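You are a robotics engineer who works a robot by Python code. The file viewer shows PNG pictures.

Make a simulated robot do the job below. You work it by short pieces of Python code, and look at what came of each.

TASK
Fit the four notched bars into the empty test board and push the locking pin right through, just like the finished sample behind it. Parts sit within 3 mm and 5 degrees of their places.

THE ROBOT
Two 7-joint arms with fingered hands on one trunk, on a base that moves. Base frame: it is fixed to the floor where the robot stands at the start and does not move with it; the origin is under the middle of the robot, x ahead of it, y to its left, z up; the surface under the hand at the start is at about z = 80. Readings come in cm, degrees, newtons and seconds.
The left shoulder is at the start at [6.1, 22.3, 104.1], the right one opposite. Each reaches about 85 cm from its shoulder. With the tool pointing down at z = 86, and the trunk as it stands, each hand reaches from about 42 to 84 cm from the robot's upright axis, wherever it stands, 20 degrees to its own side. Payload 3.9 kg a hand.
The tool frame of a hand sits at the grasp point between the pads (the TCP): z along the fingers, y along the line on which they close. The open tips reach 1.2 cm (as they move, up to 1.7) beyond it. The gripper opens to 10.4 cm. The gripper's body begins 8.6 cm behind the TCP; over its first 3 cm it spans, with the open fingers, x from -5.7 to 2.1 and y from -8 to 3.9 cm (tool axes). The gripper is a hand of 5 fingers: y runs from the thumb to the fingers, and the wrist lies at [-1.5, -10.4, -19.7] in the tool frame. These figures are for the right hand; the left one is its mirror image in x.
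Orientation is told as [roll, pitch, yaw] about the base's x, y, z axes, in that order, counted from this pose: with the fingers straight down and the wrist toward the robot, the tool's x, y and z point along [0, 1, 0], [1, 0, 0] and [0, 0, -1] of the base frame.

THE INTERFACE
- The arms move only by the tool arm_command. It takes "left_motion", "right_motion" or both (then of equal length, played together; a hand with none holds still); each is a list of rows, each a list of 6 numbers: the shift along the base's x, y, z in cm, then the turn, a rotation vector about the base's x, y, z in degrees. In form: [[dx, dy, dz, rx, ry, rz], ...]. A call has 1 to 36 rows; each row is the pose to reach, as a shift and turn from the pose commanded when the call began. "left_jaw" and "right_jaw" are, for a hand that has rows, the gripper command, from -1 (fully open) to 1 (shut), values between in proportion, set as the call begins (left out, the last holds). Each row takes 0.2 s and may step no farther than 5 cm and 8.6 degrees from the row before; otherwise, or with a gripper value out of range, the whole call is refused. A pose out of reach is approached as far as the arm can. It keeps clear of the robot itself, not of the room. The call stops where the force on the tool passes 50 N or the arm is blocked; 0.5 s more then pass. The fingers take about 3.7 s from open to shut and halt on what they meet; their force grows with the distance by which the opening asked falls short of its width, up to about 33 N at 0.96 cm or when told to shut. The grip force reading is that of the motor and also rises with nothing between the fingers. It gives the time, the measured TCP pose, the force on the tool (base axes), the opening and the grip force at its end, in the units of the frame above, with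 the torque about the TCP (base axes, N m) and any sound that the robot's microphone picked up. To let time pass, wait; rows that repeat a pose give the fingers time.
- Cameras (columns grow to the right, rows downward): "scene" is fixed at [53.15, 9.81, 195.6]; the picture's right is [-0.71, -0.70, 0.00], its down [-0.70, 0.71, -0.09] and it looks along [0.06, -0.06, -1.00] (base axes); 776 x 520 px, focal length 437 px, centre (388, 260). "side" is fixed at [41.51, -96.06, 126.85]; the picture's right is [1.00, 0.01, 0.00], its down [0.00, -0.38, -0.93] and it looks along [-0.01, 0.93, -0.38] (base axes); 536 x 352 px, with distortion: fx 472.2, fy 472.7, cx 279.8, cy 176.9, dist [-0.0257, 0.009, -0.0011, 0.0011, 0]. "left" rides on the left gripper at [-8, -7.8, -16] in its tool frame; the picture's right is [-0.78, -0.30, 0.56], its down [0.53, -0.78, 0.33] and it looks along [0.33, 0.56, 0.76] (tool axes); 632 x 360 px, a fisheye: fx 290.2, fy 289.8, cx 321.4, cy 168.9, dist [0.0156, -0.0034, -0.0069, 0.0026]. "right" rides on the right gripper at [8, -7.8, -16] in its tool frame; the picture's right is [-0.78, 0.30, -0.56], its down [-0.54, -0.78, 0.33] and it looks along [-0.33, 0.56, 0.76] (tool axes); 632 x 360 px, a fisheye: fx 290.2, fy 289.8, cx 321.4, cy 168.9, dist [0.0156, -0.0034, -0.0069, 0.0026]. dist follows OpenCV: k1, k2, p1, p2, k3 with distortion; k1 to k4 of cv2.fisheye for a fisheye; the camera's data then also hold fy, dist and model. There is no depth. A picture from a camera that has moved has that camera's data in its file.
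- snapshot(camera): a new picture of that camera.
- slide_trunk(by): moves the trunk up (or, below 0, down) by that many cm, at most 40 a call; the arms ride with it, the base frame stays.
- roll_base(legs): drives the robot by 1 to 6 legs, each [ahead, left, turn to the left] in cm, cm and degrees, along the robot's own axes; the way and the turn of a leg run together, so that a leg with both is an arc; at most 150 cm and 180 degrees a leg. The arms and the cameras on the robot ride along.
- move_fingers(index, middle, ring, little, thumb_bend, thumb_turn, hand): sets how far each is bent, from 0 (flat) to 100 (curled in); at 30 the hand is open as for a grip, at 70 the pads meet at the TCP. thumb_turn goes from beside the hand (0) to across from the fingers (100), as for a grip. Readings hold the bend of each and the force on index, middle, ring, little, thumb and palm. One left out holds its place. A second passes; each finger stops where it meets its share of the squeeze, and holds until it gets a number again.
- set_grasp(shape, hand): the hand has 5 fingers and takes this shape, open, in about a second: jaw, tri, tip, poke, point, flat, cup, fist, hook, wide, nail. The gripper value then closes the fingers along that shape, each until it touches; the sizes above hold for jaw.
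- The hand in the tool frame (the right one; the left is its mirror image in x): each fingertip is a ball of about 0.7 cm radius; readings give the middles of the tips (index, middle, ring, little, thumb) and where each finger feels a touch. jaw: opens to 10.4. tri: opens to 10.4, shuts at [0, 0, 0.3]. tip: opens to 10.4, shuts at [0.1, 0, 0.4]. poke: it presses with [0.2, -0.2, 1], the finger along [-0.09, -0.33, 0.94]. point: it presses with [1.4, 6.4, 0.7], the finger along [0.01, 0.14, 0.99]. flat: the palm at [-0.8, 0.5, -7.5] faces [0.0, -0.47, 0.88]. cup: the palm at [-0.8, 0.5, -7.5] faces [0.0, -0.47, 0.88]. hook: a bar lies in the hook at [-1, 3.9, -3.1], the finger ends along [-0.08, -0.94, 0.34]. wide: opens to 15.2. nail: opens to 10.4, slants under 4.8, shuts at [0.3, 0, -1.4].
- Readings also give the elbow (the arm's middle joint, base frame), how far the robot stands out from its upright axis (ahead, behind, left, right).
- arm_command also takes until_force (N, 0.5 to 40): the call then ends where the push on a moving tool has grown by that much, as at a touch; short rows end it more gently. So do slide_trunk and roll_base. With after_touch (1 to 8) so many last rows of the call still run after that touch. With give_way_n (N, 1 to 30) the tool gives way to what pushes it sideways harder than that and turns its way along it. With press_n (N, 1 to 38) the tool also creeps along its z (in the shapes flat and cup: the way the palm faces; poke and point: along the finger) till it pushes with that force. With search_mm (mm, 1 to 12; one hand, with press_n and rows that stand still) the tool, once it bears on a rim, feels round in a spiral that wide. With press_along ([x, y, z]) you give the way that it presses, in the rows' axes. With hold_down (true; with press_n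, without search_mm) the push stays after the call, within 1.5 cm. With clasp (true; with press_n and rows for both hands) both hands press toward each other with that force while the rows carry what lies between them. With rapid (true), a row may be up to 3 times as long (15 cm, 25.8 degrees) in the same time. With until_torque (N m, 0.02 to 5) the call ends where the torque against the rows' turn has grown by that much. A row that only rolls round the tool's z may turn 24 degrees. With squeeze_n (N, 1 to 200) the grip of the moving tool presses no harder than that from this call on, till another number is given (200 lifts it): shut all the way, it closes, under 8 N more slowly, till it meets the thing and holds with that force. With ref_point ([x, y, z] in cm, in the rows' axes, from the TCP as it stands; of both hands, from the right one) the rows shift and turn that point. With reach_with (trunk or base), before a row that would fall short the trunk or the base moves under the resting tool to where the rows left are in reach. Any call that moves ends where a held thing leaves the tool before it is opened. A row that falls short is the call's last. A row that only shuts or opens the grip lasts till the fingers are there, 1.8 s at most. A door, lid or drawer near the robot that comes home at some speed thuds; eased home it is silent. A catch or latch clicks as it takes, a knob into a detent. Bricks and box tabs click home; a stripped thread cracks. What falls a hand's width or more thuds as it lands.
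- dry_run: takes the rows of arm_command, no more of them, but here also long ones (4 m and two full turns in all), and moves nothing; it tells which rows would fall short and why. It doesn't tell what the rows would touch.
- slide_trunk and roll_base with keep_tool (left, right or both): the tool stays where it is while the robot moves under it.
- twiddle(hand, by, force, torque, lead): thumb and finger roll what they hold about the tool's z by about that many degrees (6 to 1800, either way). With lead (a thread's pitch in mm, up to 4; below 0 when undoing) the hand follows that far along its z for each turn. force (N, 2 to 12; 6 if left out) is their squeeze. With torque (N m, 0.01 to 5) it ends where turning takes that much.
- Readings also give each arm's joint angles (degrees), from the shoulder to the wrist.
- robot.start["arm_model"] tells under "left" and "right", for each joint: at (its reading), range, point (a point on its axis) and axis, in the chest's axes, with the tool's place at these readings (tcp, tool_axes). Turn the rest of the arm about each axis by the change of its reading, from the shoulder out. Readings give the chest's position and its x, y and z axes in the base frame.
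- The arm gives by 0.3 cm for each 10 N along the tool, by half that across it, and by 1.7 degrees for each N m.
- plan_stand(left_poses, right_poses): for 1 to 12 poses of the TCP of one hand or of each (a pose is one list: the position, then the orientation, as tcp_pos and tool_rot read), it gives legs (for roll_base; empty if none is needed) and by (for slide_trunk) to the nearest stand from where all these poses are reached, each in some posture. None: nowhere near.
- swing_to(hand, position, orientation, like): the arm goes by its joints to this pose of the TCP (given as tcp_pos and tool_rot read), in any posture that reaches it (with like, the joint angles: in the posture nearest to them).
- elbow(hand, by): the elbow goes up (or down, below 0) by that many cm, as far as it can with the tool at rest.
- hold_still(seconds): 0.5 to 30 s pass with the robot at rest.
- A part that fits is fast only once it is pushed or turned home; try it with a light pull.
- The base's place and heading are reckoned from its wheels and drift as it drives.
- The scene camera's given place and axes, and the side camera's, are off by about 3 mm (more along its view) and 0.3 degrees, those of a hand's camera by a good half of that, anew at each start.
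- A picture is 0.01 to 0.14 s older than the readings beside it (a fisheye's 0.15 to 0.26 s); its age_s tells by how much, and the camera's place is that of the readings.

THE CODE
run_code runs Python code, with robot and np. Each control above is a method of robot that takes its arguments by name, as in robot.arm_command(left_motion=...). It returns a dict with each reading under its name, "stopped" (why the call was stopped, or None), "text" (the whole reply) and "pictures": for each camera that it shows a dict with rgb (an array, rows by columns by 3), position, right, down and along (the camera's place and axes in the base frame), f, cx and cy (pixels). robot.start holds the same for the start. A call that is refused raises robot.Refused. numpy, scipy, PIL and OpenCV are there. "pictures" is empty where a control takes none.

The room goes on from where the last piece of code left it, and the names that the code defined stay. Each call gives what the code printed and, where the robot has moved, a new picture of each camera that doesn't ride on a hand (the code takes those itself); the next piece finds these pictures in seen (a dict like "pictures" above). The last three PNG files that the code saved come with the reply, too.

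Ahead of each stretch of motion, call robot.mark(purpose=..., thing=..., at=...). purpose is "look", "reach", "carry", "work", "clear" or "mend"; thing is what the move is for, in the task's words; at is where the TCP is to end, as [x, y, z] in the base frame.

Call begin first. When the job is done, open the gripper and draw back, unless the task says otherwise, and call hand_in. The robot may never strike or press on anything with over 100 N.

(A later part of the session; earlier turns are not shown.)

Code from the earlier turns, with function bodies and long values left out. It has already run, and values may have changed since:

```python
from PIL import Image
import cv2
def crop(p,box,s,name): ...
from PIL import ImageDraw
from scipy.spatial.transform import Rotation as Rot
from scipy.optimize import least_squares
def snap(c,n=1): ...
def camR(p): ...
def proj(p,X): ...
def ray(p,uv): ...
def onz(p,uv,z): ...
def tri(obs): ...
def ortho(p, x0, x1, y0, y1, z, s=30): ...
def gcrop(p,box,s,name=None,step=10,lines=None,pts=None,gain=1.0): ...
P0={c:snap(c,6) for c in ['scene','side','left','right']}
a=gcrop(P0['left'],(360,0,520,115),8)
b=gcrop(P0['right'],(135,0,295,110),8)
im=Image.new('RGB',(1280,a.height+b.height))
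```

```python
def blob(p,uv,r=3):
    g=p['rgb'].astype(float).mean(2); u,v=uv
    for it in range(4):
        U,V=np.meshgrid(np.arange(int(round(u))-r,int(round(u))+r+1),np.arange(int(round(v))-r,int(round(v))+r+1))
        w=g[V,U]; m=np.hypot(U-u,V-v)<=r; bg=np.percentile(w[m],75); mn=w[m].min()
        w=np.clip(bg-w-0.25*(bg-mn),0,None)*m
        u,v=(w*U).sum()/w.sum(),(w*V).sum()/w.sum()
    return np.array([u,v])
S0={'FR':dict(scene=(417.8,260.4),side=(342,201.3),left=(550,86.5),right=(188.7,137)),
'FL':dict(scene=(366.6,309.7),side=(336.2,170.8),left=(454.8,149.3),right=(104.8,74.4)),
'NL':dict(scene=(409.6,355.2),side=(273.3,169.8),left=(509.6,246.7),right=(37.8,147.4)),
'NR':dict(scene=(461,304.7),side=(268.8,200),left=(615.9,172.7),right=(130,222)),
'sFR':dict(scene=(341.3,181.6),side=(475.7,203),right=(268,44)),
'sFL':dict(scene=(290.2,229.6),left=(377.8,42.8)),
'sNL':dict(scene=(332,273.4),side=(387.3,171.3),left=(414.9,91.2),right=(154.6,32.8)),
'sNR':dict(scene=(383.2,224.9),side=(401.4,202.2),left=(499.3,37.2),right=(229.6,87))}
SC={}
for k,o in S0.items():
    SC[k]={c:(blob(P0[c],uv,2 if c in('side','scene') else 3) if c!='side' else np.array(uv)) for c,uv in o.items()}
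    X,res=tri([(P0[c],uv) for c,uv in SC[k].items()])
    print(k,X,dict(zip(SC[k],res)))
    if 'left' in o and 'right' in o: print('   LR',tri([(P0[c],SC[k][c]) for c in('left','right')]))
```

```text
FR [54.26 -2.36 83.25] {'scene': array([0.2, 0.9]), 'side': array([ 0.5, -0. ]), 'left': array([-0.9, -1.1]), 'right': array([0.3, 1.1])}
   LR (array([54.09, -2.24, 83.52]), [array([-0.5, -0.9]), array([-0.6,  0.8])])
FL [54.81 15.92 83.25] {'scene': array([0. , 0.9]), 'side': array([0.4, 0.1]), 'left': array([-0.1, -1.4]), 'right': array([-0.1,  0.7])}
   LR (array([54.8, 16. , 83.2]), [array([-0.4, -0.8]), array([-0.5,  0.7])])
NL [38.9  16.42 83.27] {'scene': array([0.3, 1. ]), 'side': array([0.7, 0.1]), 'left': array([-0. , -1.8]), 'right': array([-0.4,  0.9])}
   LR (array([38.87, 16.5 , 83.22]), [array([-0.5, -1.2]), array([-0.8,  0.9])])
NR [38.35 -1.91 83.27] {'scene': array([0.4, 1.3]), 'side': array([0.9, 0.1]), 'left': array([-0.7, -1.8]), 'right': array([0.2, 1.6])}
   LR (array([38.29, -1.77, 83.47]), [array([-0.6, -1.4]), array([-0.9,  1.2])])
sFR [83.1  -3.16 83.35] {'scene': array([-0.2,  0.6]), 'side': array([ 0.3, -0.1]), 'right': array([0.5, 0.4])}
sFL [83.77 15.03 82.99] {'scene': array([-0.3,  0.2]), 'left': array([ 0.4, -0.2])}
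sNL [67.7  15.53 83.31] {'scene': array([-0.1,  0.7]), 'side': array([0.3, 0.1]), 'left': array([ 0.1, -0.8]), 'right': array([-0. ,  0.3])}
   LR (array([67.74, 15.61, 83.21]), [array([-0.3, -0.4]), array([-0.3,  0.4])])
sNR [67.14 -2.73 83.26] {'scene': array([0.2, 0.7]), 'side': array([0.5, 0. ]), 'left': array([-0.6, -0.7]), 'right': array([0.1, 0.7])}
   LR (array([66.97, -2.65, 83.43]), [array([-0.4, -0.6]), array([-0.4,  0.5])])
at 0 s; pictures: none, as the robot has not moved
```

```python
def adj(p,d):
    # d: shift in camera axes (cm), rot vec in camera axes (deg)
    q=dict(p); R=camR(p)
    q['position']=np.array(p['position'])+d[:3]@R
    R2=Rot.from_rotvec(np.radians(d[3:6])).as_matrix().T@R
    q['right'],q['down'],q['along']=R2
    return q
cams=['scene','side','left','right']
sig={'scene':np.array([.3,.3,.5,.3,.3,.3]),'side':np.array([.3,.3,.5,.3,.3,.3]),'left':np.array([.17,.17,.25,.17,.17,.17]),'right':np.array([.17,.17,.25,.17,.17,.17])}
keys=list(SC)
def f(x):
    D={c:x[6*i:6*i+6] for i,c in enumerate(cams)}; X=x[24:].reshape(-1,3); r=[]
    Q={c:adj(P0[c],D[c]) for c in cams}
    for c in cams: r+=list(D[c]/sig[c])
    for k,Xk in zip(keys,X):
        for c,uv in SC[k].items(): r+=list((proj(Q[c],Xk)-uv)/0.2)
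    r+=list((X[:,2]-X[:,2].mean())/0.02)
    return np.array(r)
x0=np.r_[np.zeros(24),np.array([tri([(P0[c],uv) for c,uv in SC[k].items()])[0] for k in keys]).ravel()]
s=least_squares(f,x0); print(s.cost)
D={c:s.x[6*i:6*i+6] for i,c in enumerate(cams)}; print(D)
XS=dict(zip(keys,s.x[24:].reshape(-1,3))); print(XS)
Q0={c:adj(P0[c],D[c]) for c in cams}
def ogrid(p,x0,x1,y0,y1,z,s=30,polys=None):
    im=Image.fromarray(ortho(p,x0,x1,y0,y1,z,s)); d=ImageDraw.Draw(im)
    for x in range(int(np.ceil(x0)),int(x1)+1):
        d.text((2,(x1-x)*s-5),str(x),fill=(255,0,255))
        for y in range(int(np.ceil(y0)),int(y1)+1):
            u,v=(y1-y)*s,(x1-x)*s; d.ellipse([u-1,v-1,u+1,v+1],fill=(255,0,255))
    for y in range(int(np.ceil(y0)),int(y1)+1): d.text(((y1-y)*s-4,2),str(y),fill=(255,0,255))
    for pl in polys or []:
        d.line([((y1-q[1])*s,(x1-q[0])*s) for q in pl],fill=(0,255,255))
    return im
def tile(ims,name,cols=2):
    w=max(i.width for i in ims); h=max(i.height for i in ims); rows=-(-len(ims)//cols)
    o=Image.new('RGB',(w*cols,h*rows))
    for k,i in enumerate(ims): o.paste(i,(w*(k%cols),h*(k//cols)))
    o.save(name)
tile([ogrid(Q0[c],36,57,-4,18,83.2,32) for c in cams],'a.png')
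tile([ogrid(Q0[c],65,86,-5,17,85.7,32) for c in cams],'b.png')
ogrid(Q0['scene'],25,95,-40,40,84.8,16).save('c.png')
```

```text
8.120922698096546
{'scene': array([ 0.  ,  0.07, -0.34, -0.14, -0.01,  0.07]), 'side': array([ 0.13,  0.01,  0.4 , -0.01, -0.01,  0.06]), 'left': array([-0.01, -0.05,  0.23, -0.  ,  0.01, -0.05]), 'right': array([ 0.05,  0.12, -0.16, -0.09, -0.1 ,  0.04])}
{'FR': array([54.2 , -2.23, 83.2 ]), 'FL': array([54.77, 16.07, 83.2 ]), 'NL': array([38.85, 16.57, 83.2 ]), 'NR': array([38.29, -1.76, 83.21]), 'sFR': array([83.04, -3.07, 83.21]), 'sFL': array([83.55, 15.21, 83.2 ]), 'sNL': array([67.68, 15.68, 83.21]), 'sNR': array([67.09, -2.62, 83.2 ])}
at 0 s; pictures: a.png, b.png, c.png
```

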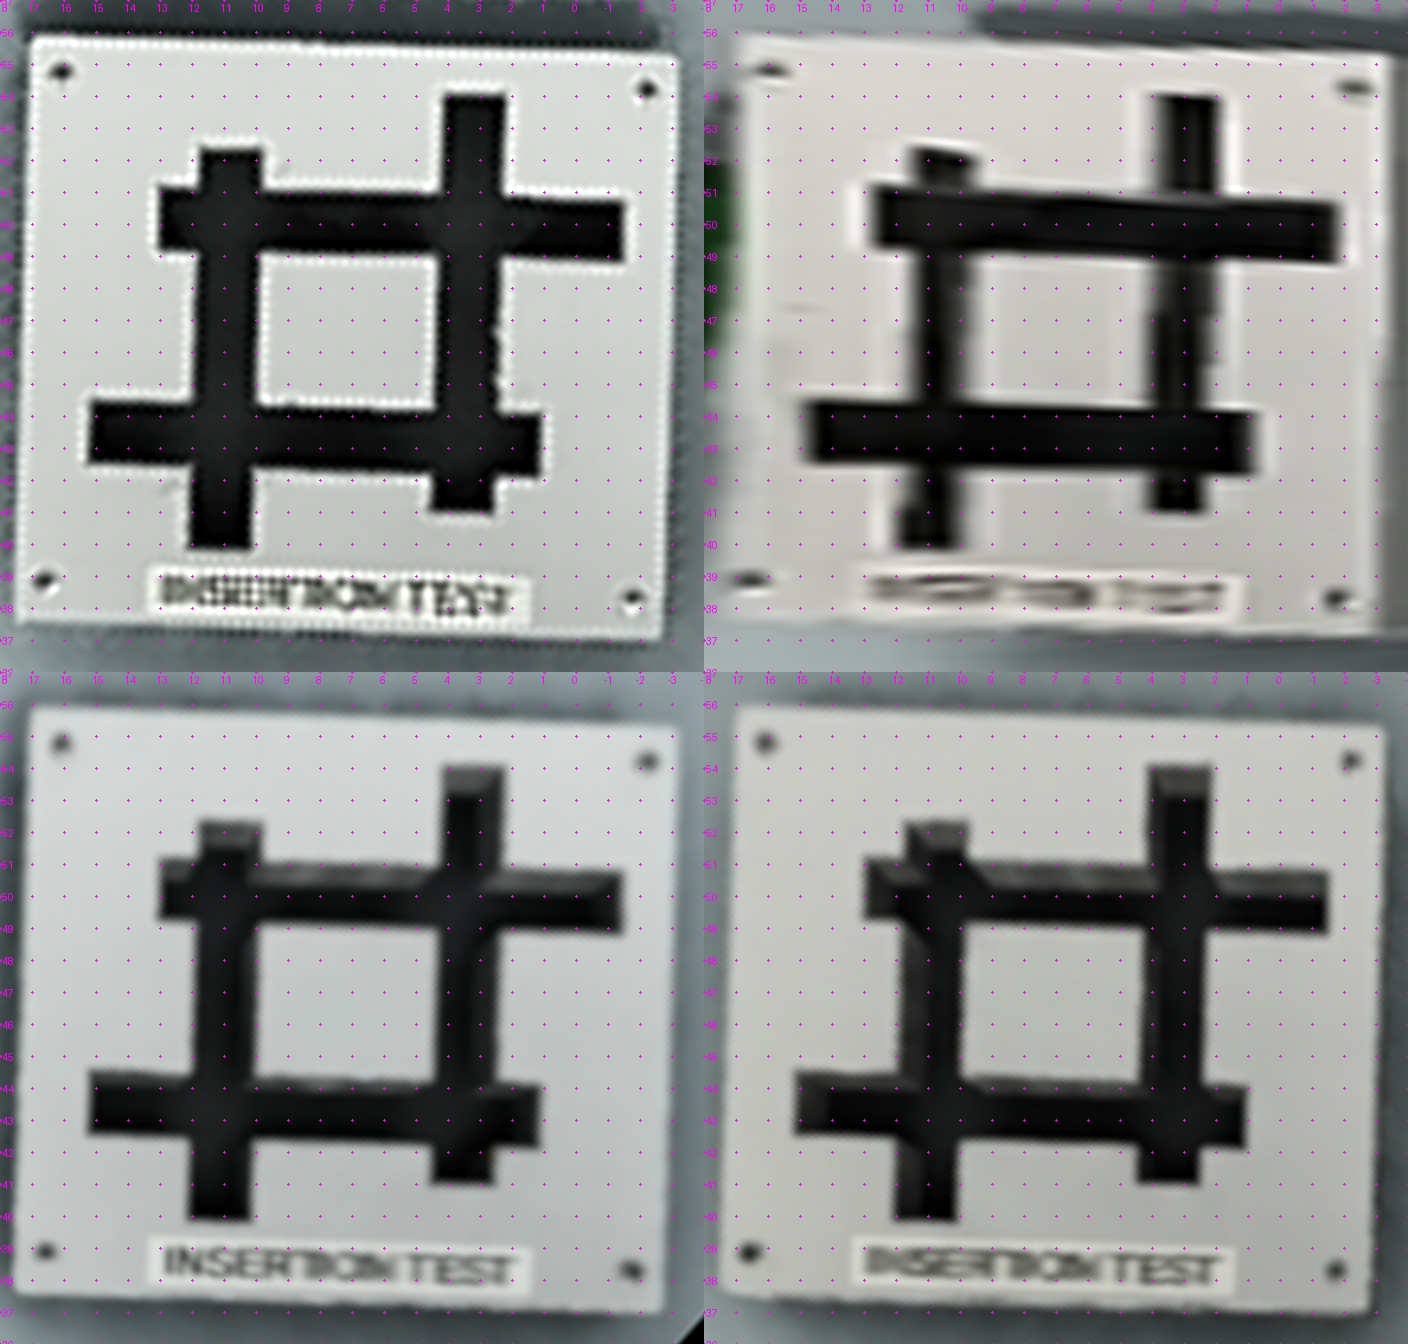

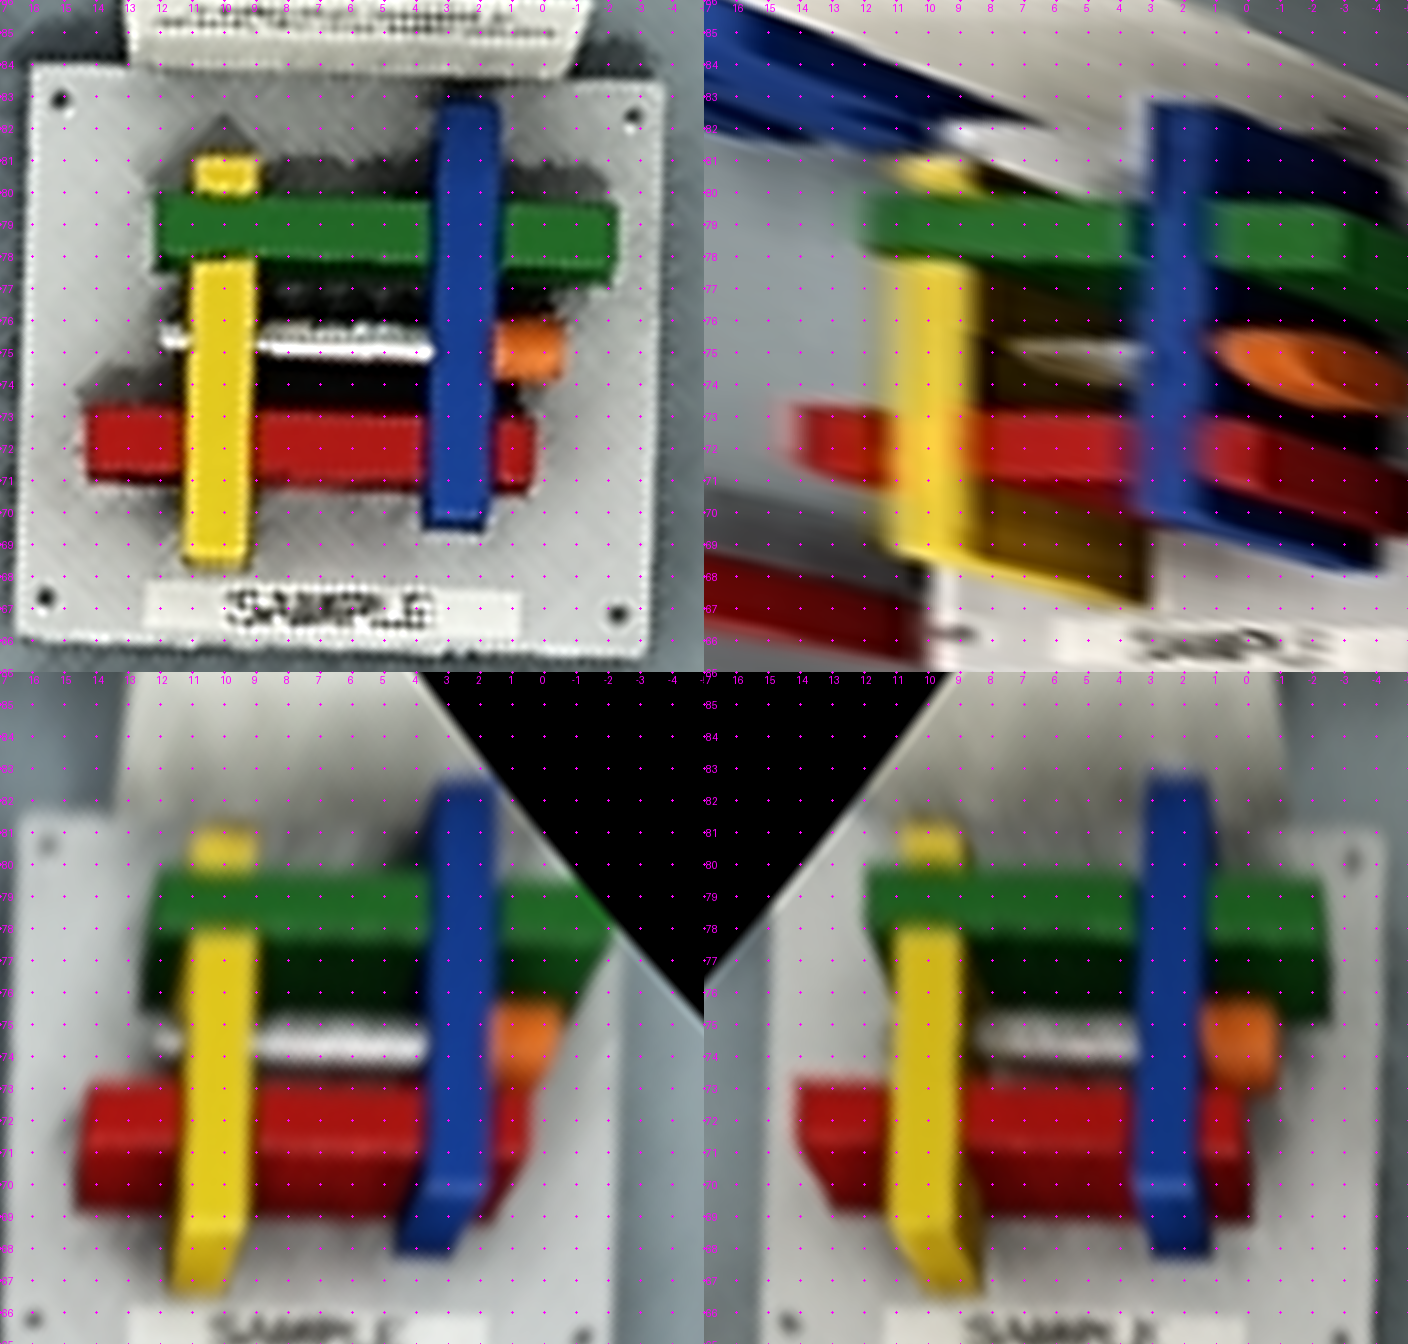

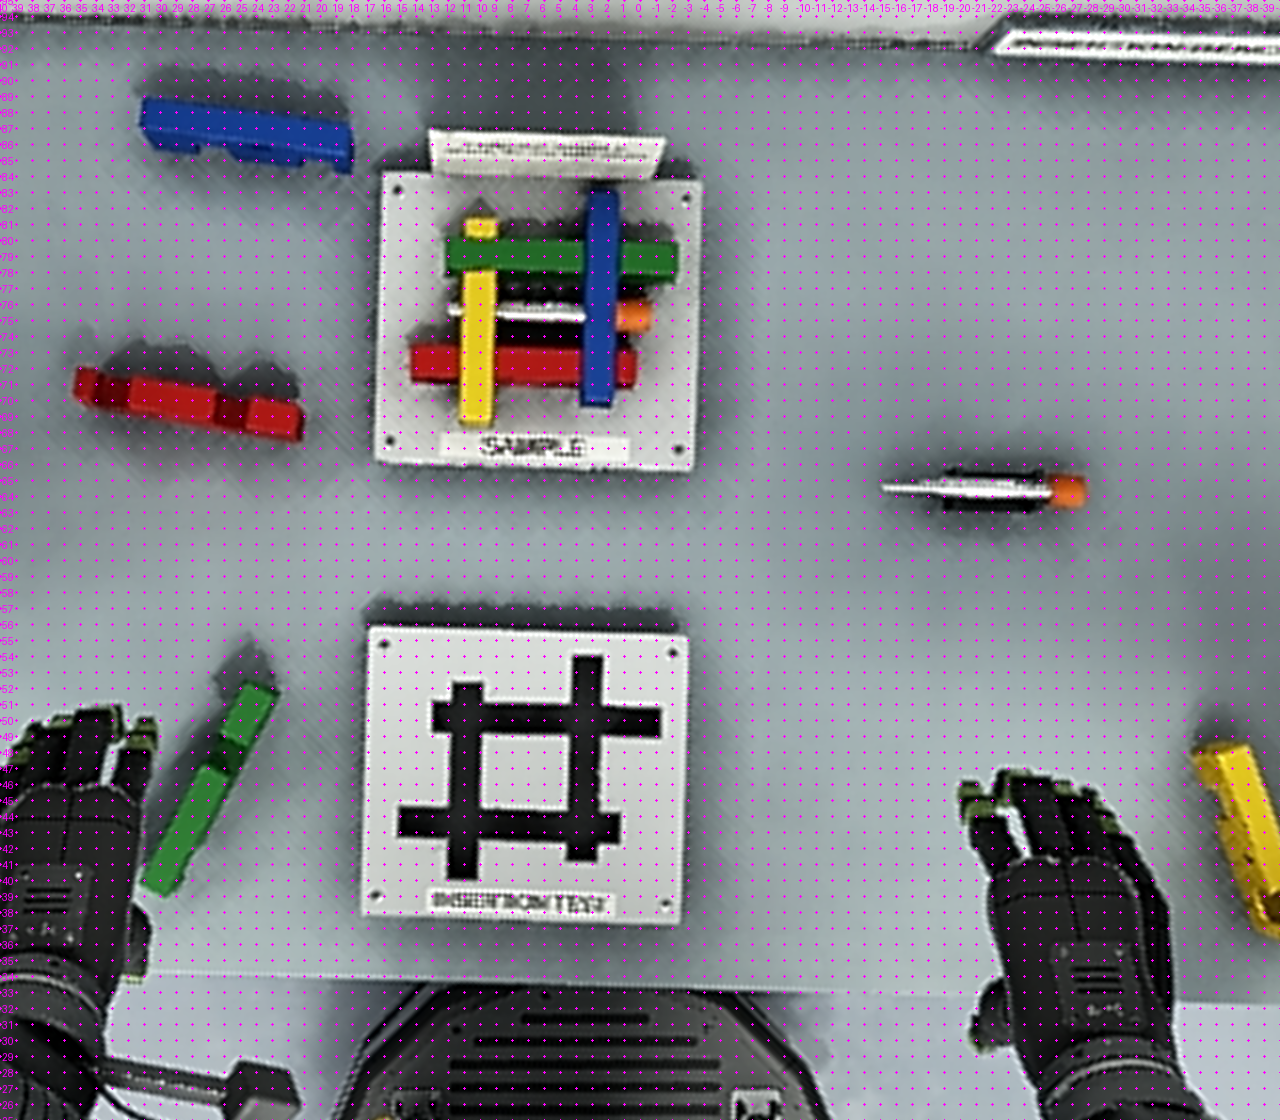

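```python
tile([gcrop(P0['left'],(295,30,405,160),6,gain=1.4),gcrop(P0['left'],(370,175,480,305),6,gain=1.4),gcrop(P0['right'],(0,0,150,120),4.4,gain=1.4),gcrop(P0['right'],(270,120,350,195),8,gain=1.2)],'a.png')
gcrop(P0['side'],(235,220,445,350),7,'b.png')
tile([gcrop(P0['scene'],(220,215,330,330),6,gain=1.3),gcrop(P0['scene'],(510,160,590,220),8),gcrop(P0['scene'],(410,150,475,210),10),gcrop(P0['right'],(310,275,390,355),8)],'c.png')
```

```text
at 0 s; pictures: a.png, b.png, c.png
```

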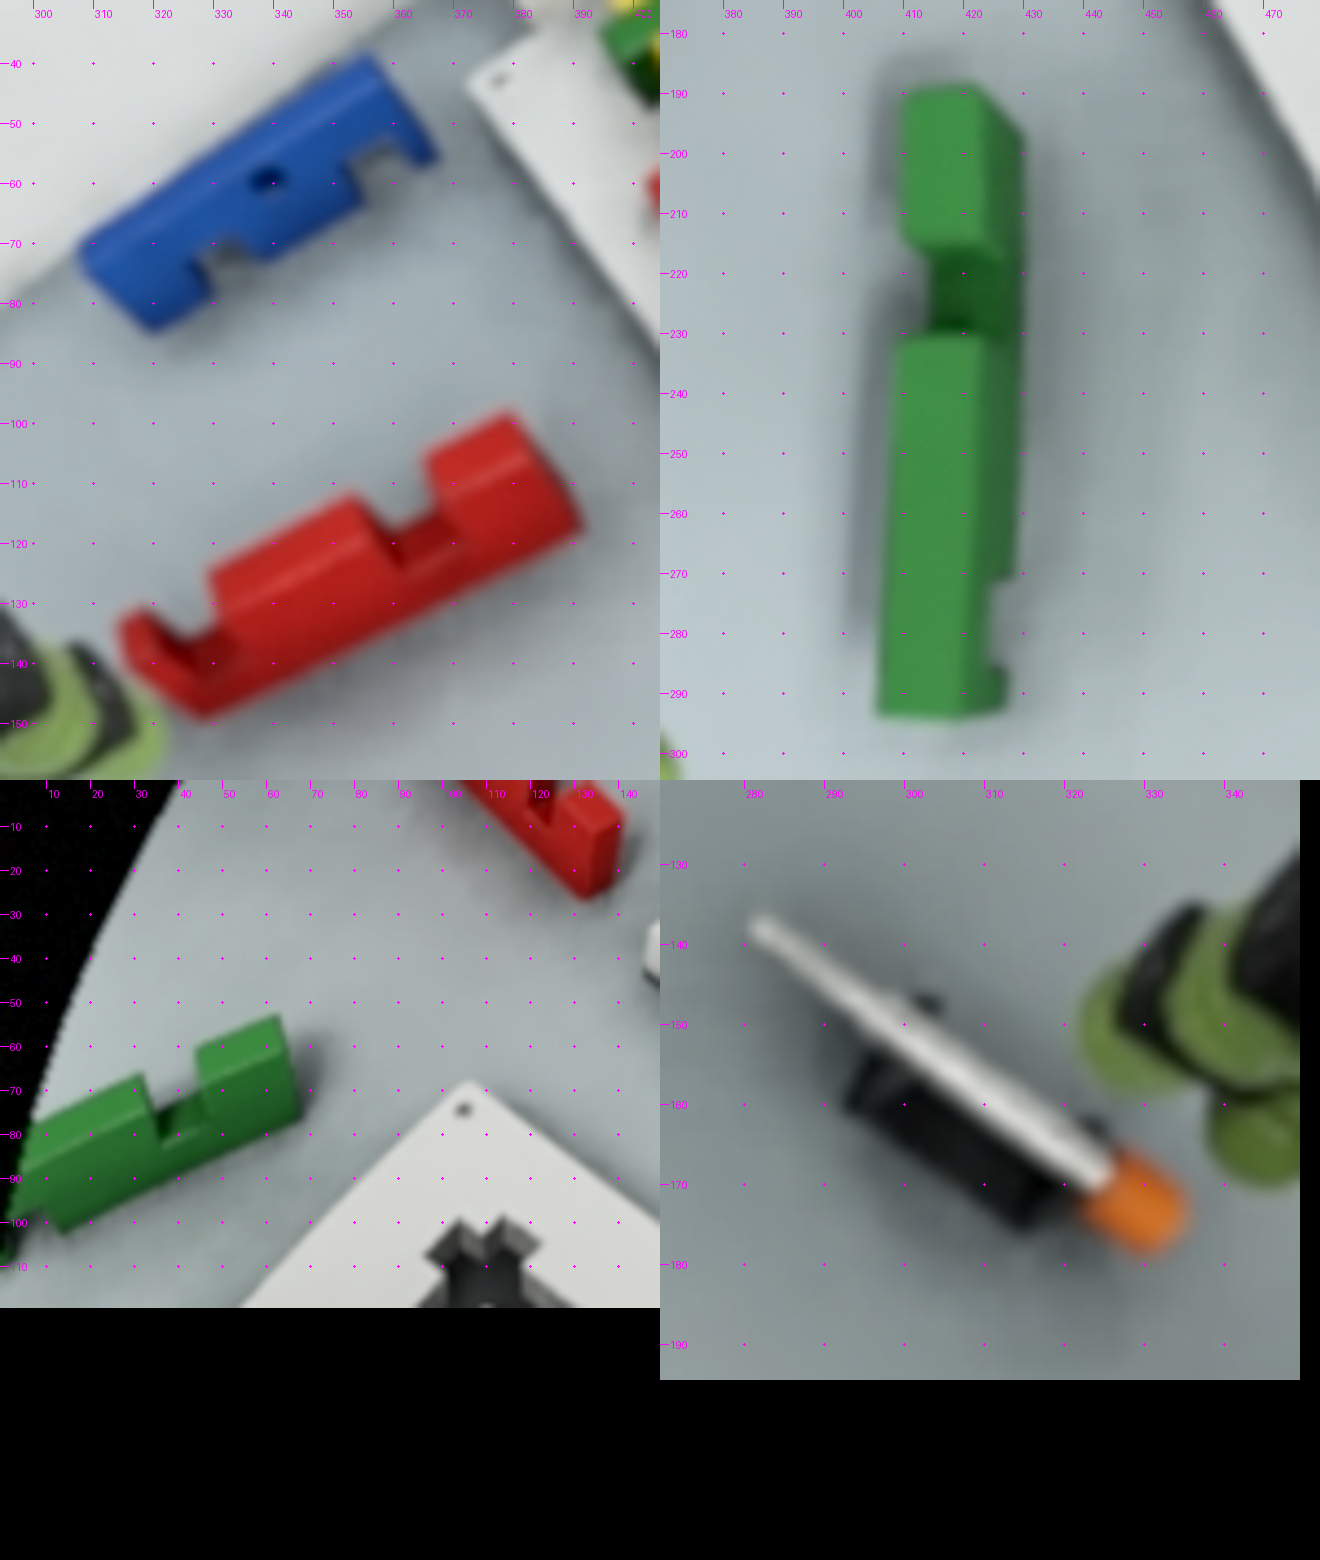

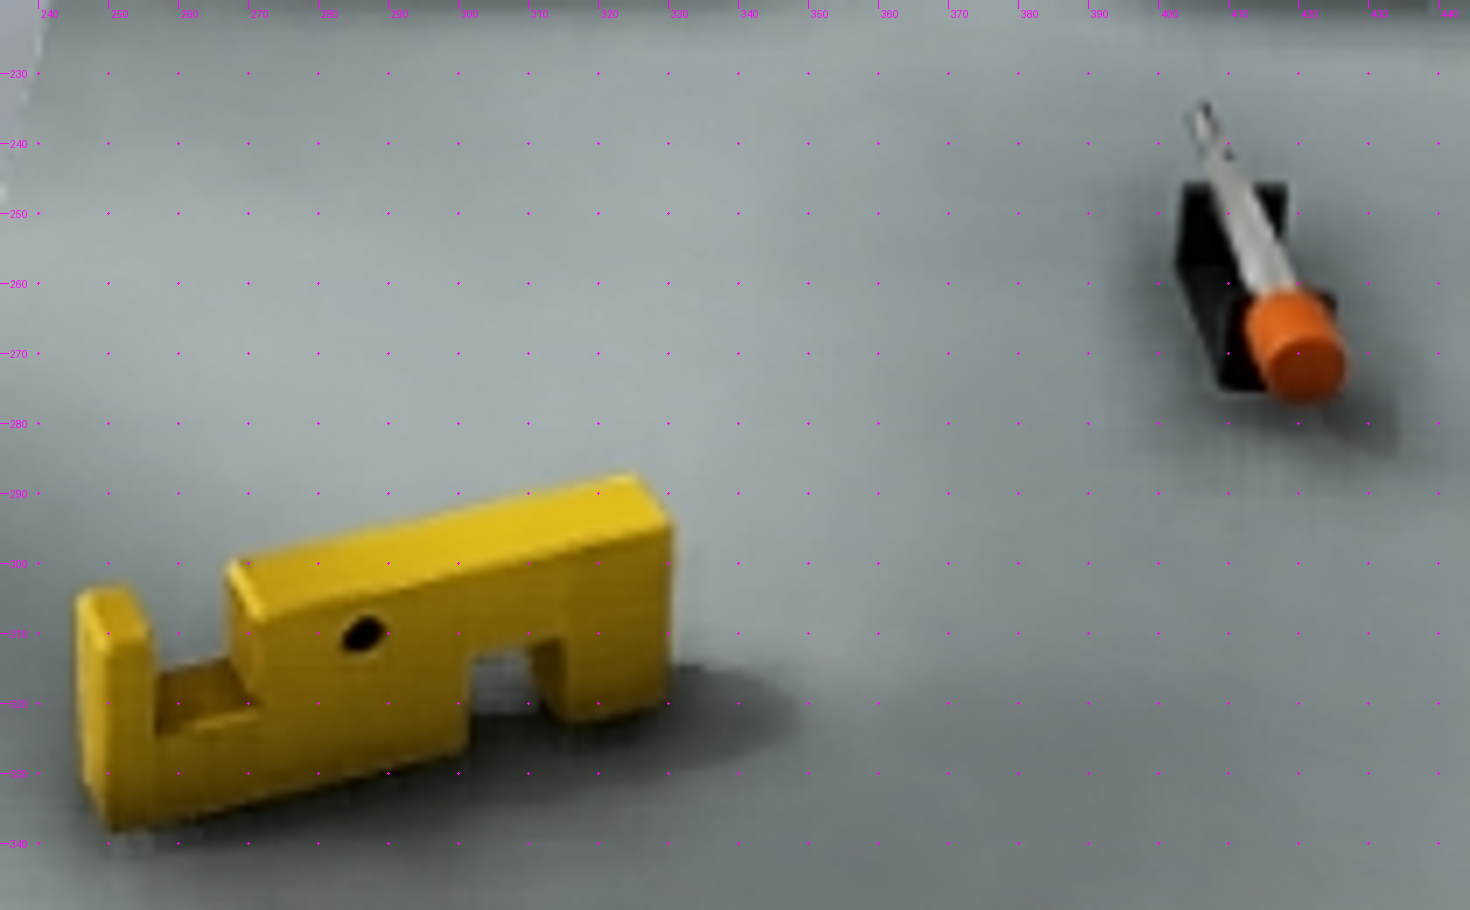

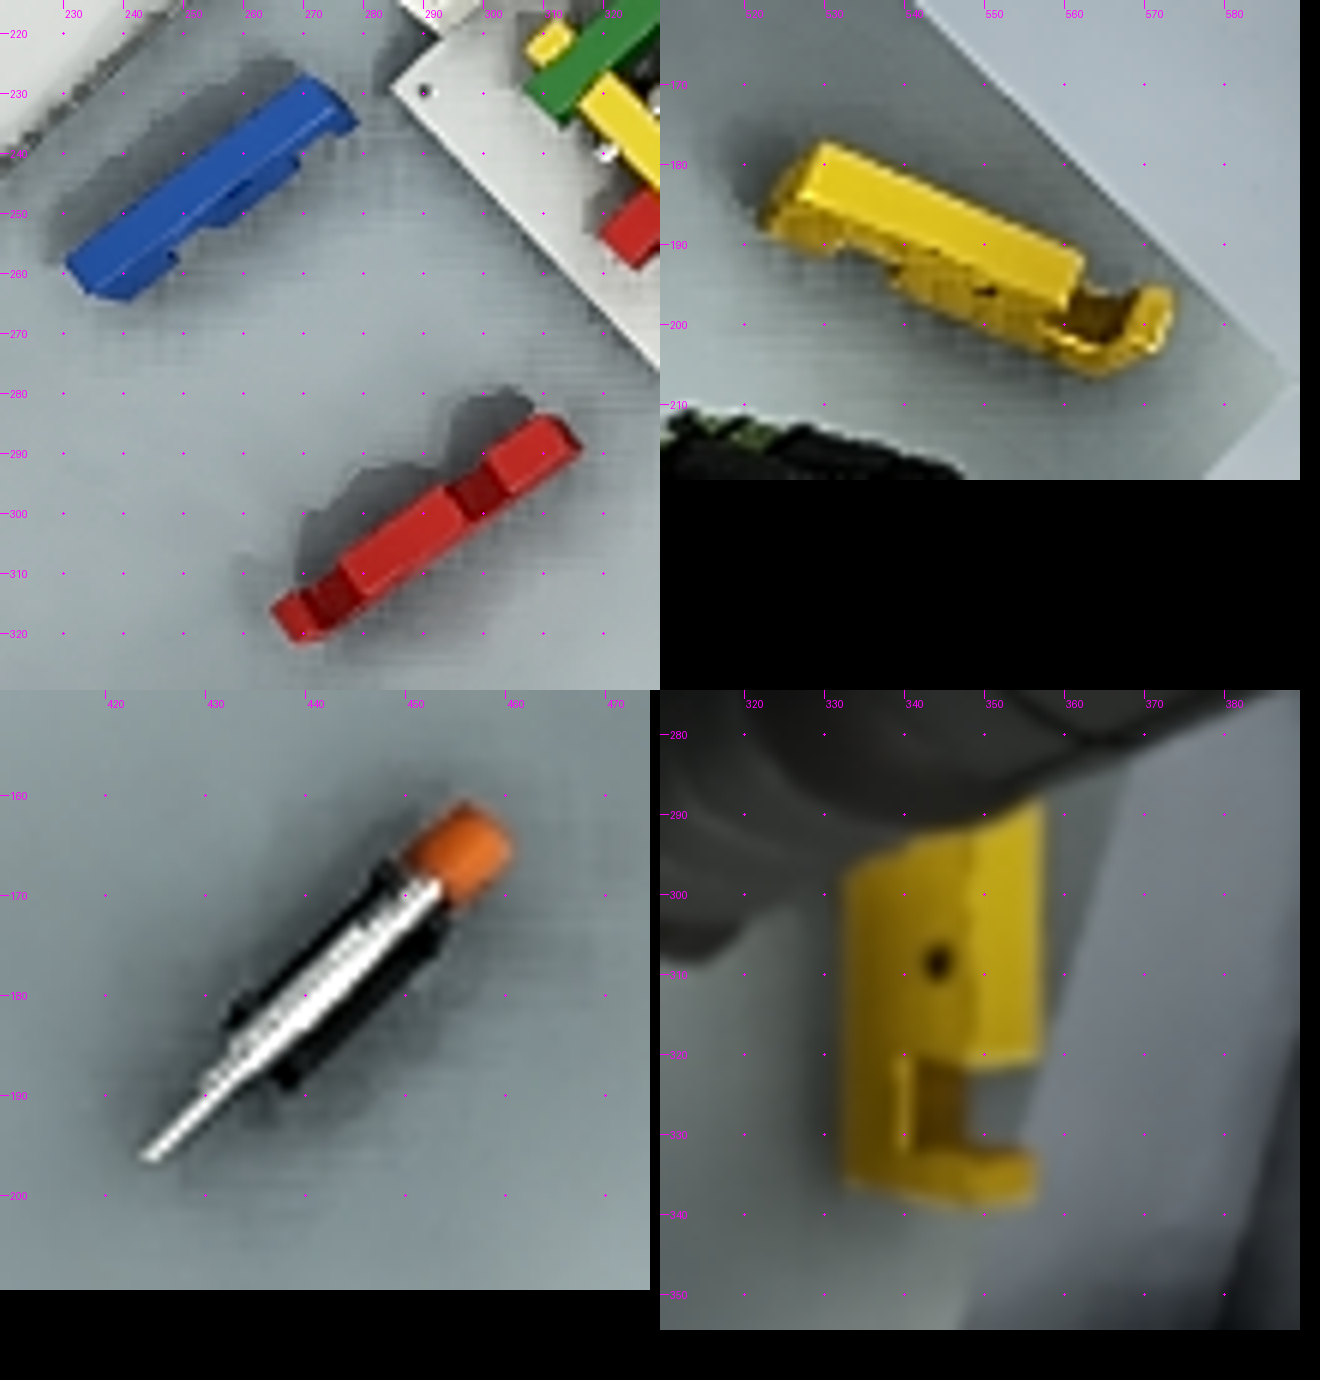

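```python
from scipy.ndimage import map_coordinates
def Rz(a): return Rot.from_euler('z',a,degrees=True).as_matrix()
def samp(rgb,uv):
    return np.stack([map_coordinates(rgb[...,c].astype(float),[uv[...,1],uv[...,0]],order=1,mode='nearest') for c in range(3)],-1)
# board frame
BD=dict(c=np.array([46.53,7.16,83.2]),yaw=-1.78)
def b2w(q,B=None):
    B=B or BD; return np.asarray(q,float)@Rz(B['yaw']).T+B['c']
def w2b(q,B=None):
    B=B or BD; return (np.asarray(q,float)-B['c'])@Rz(B['yaw'])
SL={'red':[-4.2,-2.2,-6.15,7.95],'green':[2.5,4.45,-8.5,5.95],'yellow':[-6.75,5.7,2.75,4.75],'blue':[-5.4,7.7,-4.75,-2.8]}
def slot_samples(SL,step=.3,m=.45):
    out=[]
    for k,(x0,x1,y0,y1) in SL.items():
        for j in range(4):
            lo,hi=(y0,y1) if j<2 else (x0,x1)
            for t in np.arange(lo+m,hi-m+1e-6,step):
                e=SL[k][j]; q=(e,t) if j<2 else (t,e)
                if any(a-m<q[0]<b+m and c-m<q[1]<d+m for kk,(a,b,c,d) in SL.items() if kk!=k): continue
                out.append((k,j,t))
    return out
def slot_pts(SL,S):
    P_=np.array([(SL[k][j],t,0) if j<2 else (t,SL[k][j],0) for k,j,t in S])
    T=np.array([(0,1,0) if j<2 else (1,0,0) for k,j,t in S],float)
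    N=np.array([[(-1,0,0),(1,0,0),(0,-1,0),(0,1,0)][j] for k,j,t in S],float)
    return P_,T,N
def slot_meas(p,SL,S,B,R=2.5):
    q,T,N=slot_pts(SL,S); uv=proj(p,b2w(q,B)); t=proj(p,b2w(q+.01*T,B))-uv; n=np.c_[t[:,1],-t[:,0]]; n/=np.linalg.norm(n,axis=1)[:,None]
    n*=np.sign(((proj(p,b2w(q+.01*N,B))-uv)*n).sum(1))[:,None]
    s=np.linspace(-R,R,41); g=samp(p['rgb'],uv[:,None]+s[None,:,None]*n[:,None]).mean(-1)
    lo=g[:,:3].mean(1); hi=g[:,-3:].mean(1); a=np.clip((g-lo[:,None])/(hi-lo+1e-6)[:,None],0,1)
    e=R-np.trapezoid(a,s,axis=1)
    H,W=p['rgb'].shape[:2]
    ok=(hi-lo>60)&(lo<105)&(uv[:,0]>4)&(uv[:,0]<W-5)&(uv[:,1]>4)&(uv[:,1]<H-5)
    return uv+e[:,None]*n,n,ok
ks=list(SL)
for use in (['scene'],['left'],['right'],['scene','left','right']):
  for it in range(3):
    S=slot_samples(SL); M={c:slot_meas(Q0[c],SL,S,BD) for c in use}
    def f(x):
        sl={k:x[4*i:4*i+4] for i,k in enumerate(ks)}; B=dict(BD,yaw=x[16]); q=b2w(slot_pts(sl,S)[0],B)
        return np.concatenate([(((proj(Q0[c],q)-m)*n).sum(1))[ok] for c,(m,n,ok) in M.items()])
    s=least_squares(f,np.r_[np.ravel([SL[k] for k in ks]),BD['yaw']],loss='soft_l1',f_scale=.2)
    SL={k:s.x[4*i:4*i+4].copy() for i,k in enumerate(ks)}; BD['yaw']=s.x[16]
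  print(use,BD,np.std(s.fun))
  for k,v in SL.items(): print(' ',k,v,'size',np.round([v[1]-v[0],v[3]-v[2]],3),'c',np.round([(v[0]+v[1])/2,(v[2]+v[3])/2],3))
```

```text
['scene'] {'c': array([46.53,  7.16, 83.2 ]), 'yaw': np.float64(-1.7286509116499922)} 0.09165910947064508
  red [-4.26 -2.3  -6.13  7.93] size [ 1.96 14.06] c [-3.28  0.9 ]
  green [ 2.54  4.46 -8.52  5.96] size [ 1.92 14.48] c [ 3.5  -1.28]
  yellow [-6.9   5.7   2.8   4.76] size [12.6   1.96] c [-0.6   3.78]
  blue [-5.42  7.63 -4.74 -2.8 ] size [13.04  1.94] c [ 1.11 -3.77]
['left'] {'c': array([46.53,  7.16, 83.2 ]), 'yaw': np.float64(-1.739009440326419)} 0.08120252632575484
  red [-4.23 -2.26 -6.12  7.94] size [ 1.97 14.06] c [-3.24  0.91]
  green [ 2.54  4.5  -8.5   5.96] size [ 1.96 14.46] c [ 3.52 -1.27]
  yellow [-6.82  5.7   2.81  4.78] size [12.52  1.97] c [-0.56  3.79]
  blue [-5.43  7.67 -4.74 -2.78] size [13.09  1.95] c [ 1.12 -3.76]
['right'] {'c': array([46.53,  7.16, 83.2 ]), 'yaw': np.float64(-1.7576845049455887)} 0.09045586676180126
  red [-4.22 -2.25 -6.2   7.89] size [ 1.97 14.08] c [-3.24  0.84]
  green [ 2.54  4.53 -8.57  5.93] size [ 1.99 14.5 ] c [ 3.54 -1.32]
  yellow [-6.82  5.72  2.75  4.73] size [12.54  1.98] c [-0.55  3.74]
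  blue [-5.41  7.68 -4.81 -2.82] size [13.09  1.99] c [ 1.13 -3.81]
['scene', 'left', 'right'] {'c': array([46.53,  7.16, 83.2 ]), 'yaw': np.float64(-1.7413733016577113)} 0.14626403597243082
  red [-4.23 -2.26 -6.15  7.92] size [ 1.97 14.08] c [-3.25  0.89]
  green [ 2.54  4.5  -8.54  5.95] size [ 1.96 14.48] c [ 3.52 -1.29]
  yellow [-6.83  5.71  2.79  4.76] size [12.53  1.97] c [-0.56  3.77]
  blue [-5.42  7.66 -4.77 -2.8 ] size [13.08  1.97] c [ 1.12 -3.78]
at 0 s; pictures: none, as the robot has not moved
```

```python
BAR={'red':dict(u=(-6.15,7.92),n=3.775,top=(1,1),o=(-3.25,0),a=90),
'green':dict(u=(-5.95,8.54),n=3.775,top=(0,1),o=(3.52,0),a=-90),
'yellow':dict(u=(-5.575,6.965),n=3.385,top=(1,0),o=(.135,3.775),a=180),
'blue':dict(u=(-5.555,7.525),n=3.385,top=(0,0),o=(.135,-3.775),a=0)}
DIM=dict(W=1.85,H=4.8,c=.06,nw=2.1,g=.05,ch=.08)
def boxes(k,dm=None):
    dm=dm or DIM; b=BAR[k]; u0,u1=b['u'][0]+dm['c'],b['u'][1]-dm['c']; n=b['n']; h=dm['nw']/2; H=dm['H']
    nb=lambda t:(0,H/2-dm['g']) if t else (H/2+dm['g'],H)
    return [(u0,-n-h,0,H),(-n-h,-n+h)+nb(b['top'][0]),(-n+h,n-h,0,H),(n-h,n+h)+nb(b['top'][1]),(n+h,u1,0,H)]
def outline(k,dm=None):
    B=boxes(k,dm); pts=[]
    for b in B: pts+=[(b[0],b[2]),(b[1],b[2])]
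    for b in B[::-1]: pts+=[(b[1],b[3]),(b[0],b[3])]
    pts=np.array(pts); keep=[p for i,p in enumerate(pts) if np.linalg.norm(p-pts[i-1])>1e-9]; pts=np.array(keep); n=len(pts)
    cr=lambda a,b:a[0]*b[1]-a[1]*b[0]
    return np.array([p for i,p in enumerate(pts) if abs(cr(p-pts[i-1],pts[(i+1)%n]-p))>1e-9])
def edges(k,dm=None):
    # (a,b,n1,n2,convex)
    dm=dm or DIM; O=outline(k,dm); n=len(O); w=dm['W']/2; E=[]
    nr=[]
    for i in range(n):
        d=O[(i+1)%n]-O[i]; d=d/np.linalg.norm(d); nr.append(np.array([d[1],0,-d[0]]))
    for i in range(n):
        a,b=O[i],O[(i+1)%n]
        for s in(-1,1): E.append((np.array([a[0],s*w,a[1]]),np.array([b[0],s*w,b[1]]),nr[i],np.array([0,s,0.]),True))
        d0=O[i]-O[i-1]; d1=b-a
        E.append((np.array([a[0],-w,a[1]]),np.array([a[0],w,a[1]]),nr[i-1],nr[i],d0[0]*d1[1]-d0[1]*d1[0]>0))
    return E
def poseR(ps): return Rz(ps[3])@Rot.from_euler('xy',ps[4:6],degrees=True).as_matrix()
def l2w(q,ps): return (np.asarray(q,float)-[0,0,0])@poseR(ps).T+ps[:3]
def barlines(k,ps,col=(0,255,255)): return [(l2w(e[0],ps),l2w(e[1],ps),col) for e in edges(k)]
def iscol(k,c):
    r,g,b=[c[...,i].astype(float) for i in range(3)]
    if k=='red': return (r>2.2*g)&(r>2.2*b)&(r>35)
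    if k=='green': return (g>1.7*r)&(g>1.6*b)&(g>22)
    if k=='blue': return (b>2.2*r)&(b>1.5*g)&(b>30)
    if k=='yellow': return (r>2.2*b)&(g>1.8*b)&(r>1.02*g)&(r<1.7*g)&(r>45)
    if k=='orange': return (r>2.5*b)&(r>1.5*g)&(r<4.5*g)&(r>70)&(g>1.35*b)
def inside_sil(p,k,ps,uv):
    d=ray(p,uv)@poseR(ps); o=(p['position']-ps[:3])@poseR(ps); hit=np.zeros(len(d),bool); w=DIM['W']/2
    for b in boxes(k):
        lo=(np.array([b[0],-w,b[2]])-o)/d; hi=(np.array([b[1],w,b[3]])-o)/d
        hit|=np.minimum(lo,hi).max(1)<np.maximum(lo,hi).min(1)
    return hit
def sil_pts(p,k,ps,idx,dm=None):
    dm=dm or DIM; E=edges(k,dm); o=(p['position']-ps[:3])@poseR(ps)
    i=idx[:,0].astype(int); t=idx[:,1:2]
    A,B,N1,N2=[np.array([e[j] for e in E])[i] for j in range(4)]
    q=A+t*(B-A); m=np.cross(B-A,q-o); m/=np.linalg.norm(m,axis=1)[:,None]; m*=np.sign((m*(N1+N2)).sum(1))[:,None]
    q=q-dm['ch']*(N1+N2)+dm['ch']*m   # rounded edge
    return l2w(q,ps),(B-A)@poseR(ps).T,m@poseR(ps).T
def bar_meas(p,k,ps,R=2.5,zmin=None,dark=40,step=.25):
    E=edges(k); o=(p['position']-ps[:3])@poseR(ps); idx=[]
    for i,(a,b,n1,n2,cv) in enumerate(E):
        if not cv or np.dot(n1,o-a)*np.dot(n2,o-a)>0: continue
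        L=np.linalg.norm(b-a); idx+=[(i,t/L) for t in np.arange(.35,L-.34,step)]
    idx=np.array(idx); q,T,m=sil_pts(p,k,ps,idx)
    uv=proj(p,q); t=proj(p,q+.001*T)-uv; n=np.c_[t[:,1],-t[:,0]]; n/=np.linalg.norm(n,axis=1)[:,None]
    n*=np.sign(((proj(p,q+.01*m)-uv)*n).sum(1))[:,None]
    H,W=p['rgb'].shape[:2]
    ok=(uv[:,0]>R+1)&(uv[:,0]<W-R-2)&(uv[:,1]>R+1)&(uv[:,1]<H-R-2)
    ok&=~inside_sil(p,k,ps,uv+n*(R+1))&~inside_sil(p,k,ps,uv+n*1.2)&inside_sil(p,k,ps,uv-n*(R+.5))
    if zmin is not None: ok&=q[:,2]>zmin
    s=np.linspace(-R,R,41); g=samp(p['rgb'],uv[:,None]+s[None,:,None]*n[:,None])
    ci=g[:,:3].mean(1); co=g[:,-3:].mean(1); h=ci/(np.linalg.norm(ci,axis=1)[:,None]+1e-6)
    v=co-(co*h).sum(1)[:,None]*h; vn=np.linalg.norm(v,axis=1)
    a=np.clip((g*v[:,None]).sum(-1)/(vn**2+1e-6)[:,None],0,1)
    # half crossing
    j=np.clip((a<.5).sum(1),1,40); r=np.arange(len(a)); a0,a1=a[r,j-1],a[r,j]
    e=s[j-1]+np.clip((.5-a0)/(a1-a0+1e-9),0,1)*(s[1]-s[0])
    finger=(co[:,1]>1.3*co[:,2])&(co[:,1]>co[:,0])&(co[:,1]<1.6*co[:,0])
    ok&=iscol(k,ci)&~iscol(k,co)&(vn>15)&(co.max(1)>dark)&~finger
    return idx[ok],(uv+e[:,None]*n)[ok],n[ok]
def bar_res(p,k,ps,M,dm=None):
    if len(M[0])==0: return np.zeros(0)
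    return ((proj(p,sil_pts(p,k,ps,M[0],dm)[0])-M[1])*M[2]).sum(1)
PS={'red':np.array([69.95,29.2,80,-100.5,0,0]),'green':np.array([44.7,27.5,80,-27,0,0]),'blue':np.array([87.1,23.6,80,83,0,0]),'yellow':np.array([42,-38.8,80,19,0,0.])}
VIS={'red':cams,'green':cams,'blue':['scene','left','side'],'yellow':['scene','side','right']}
ks=list(PS); dk=['W','H','c','nw','g']
ZT=80.; bias=np.zeros(4)
for it,R in enumerate([5,4,3,2.5,2.5,2.5]):
    M={(k,c):bar_meas(Q0[c],k,PS[k],R) for k in ks for c in VIS[k]}
    def f(x):
        dm=dict(DIM,**dict(zip(dk,x[13:18]))); r=[]
        for i,k in enumerate(ks):
            ps=np.array([x[3*i],x[3*i+1],x[12],x[3*i+2],0,0])
            for c in VIS[k]: r.append(bar_res(Q0[c],k,ps,M[k,c],dm))
        r.append((x[13:18]-[DIM[j] for j in dk])*(100 if it<2 else .1))
        return np.concatenate(r)
    s=least_squares(f,np.r_[np.ravel([PS[k][[0,1,3]] for k in ks]),ZT,[DIM[j] for j in dk]],loss='soft_l1',f_scale=.3)
    x=s.x; ZT=x[12]; DIM.update(zip(dk,x[13:18]))
    for i,k in enumerate(ks): PS[k]=np.array([x[3*i],x[3*i+1],x[12],x[3*i+2],0,0])
print(PS,DIM)
for (k,c),m in M.items():
    r=bar_res(Q0[c],k,PS[k],m); print(k,c,len(r),np.round([r.mean(),r.std()],2))
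L=sum([barlines(k,PS[k]) for k in ks],[])
tile([gcrop(Q0['left'],(295,30,405,160),6,lines=L),gcrop(Q0['left'],(370,175,480,305),6,lines=L),gcrop(Q0['side'],(235,270,345,350),6,lines=L),gcrop(Q0['scene'],(510,160,590,220),8,lines=L)],'a.png')
```

```text
{'red': array([ 70.19,  29.28,  80.2 , -99.75,   0.  ,   0.  ]), 'green': array([ 44.6 ,  27.74,  80.2 , -27.62,   0.  ,   0.  ]), 'blue': array([87.06, 23.73, 80.2 , 82.48,  0.  ,  0.  ]), 'yellow': array([ 41.71, -39.44,  80.2 ,  19.93,   0.  ,   0.  ])} {'W': np.float64(1.9843180498705901), 'H': np.float64(4.581234235560899), 'c': np.float64(0.03563395672002582), 'nw': np.float64(2.1731796068429), 'g': np.float64(0.09579464255608497), 'ch': 0.08}
red scene 154 [-0.06  0.24]
red side 133 [0.04 0.39]
red left 154 [0.16 0.25]
red right 65 [0.17 0.19]
green scene 159 [-0.21  0.3 ]
green side 157 [-0.12  0.39]
green left 156 [0.   0.15]
green right 121 [-0.06  0.24]
blue scene 150 [-0.15  0.18]
blue left 159 [-0.06  0.25]
blue side 96 [0.11 0.48]
yellow scene 146 [0.07 0.47]
yellow side 117 [-0.02  0.29]
yellow right 100 [0.19 0.21]
at 0 s; pictures: a.png
```

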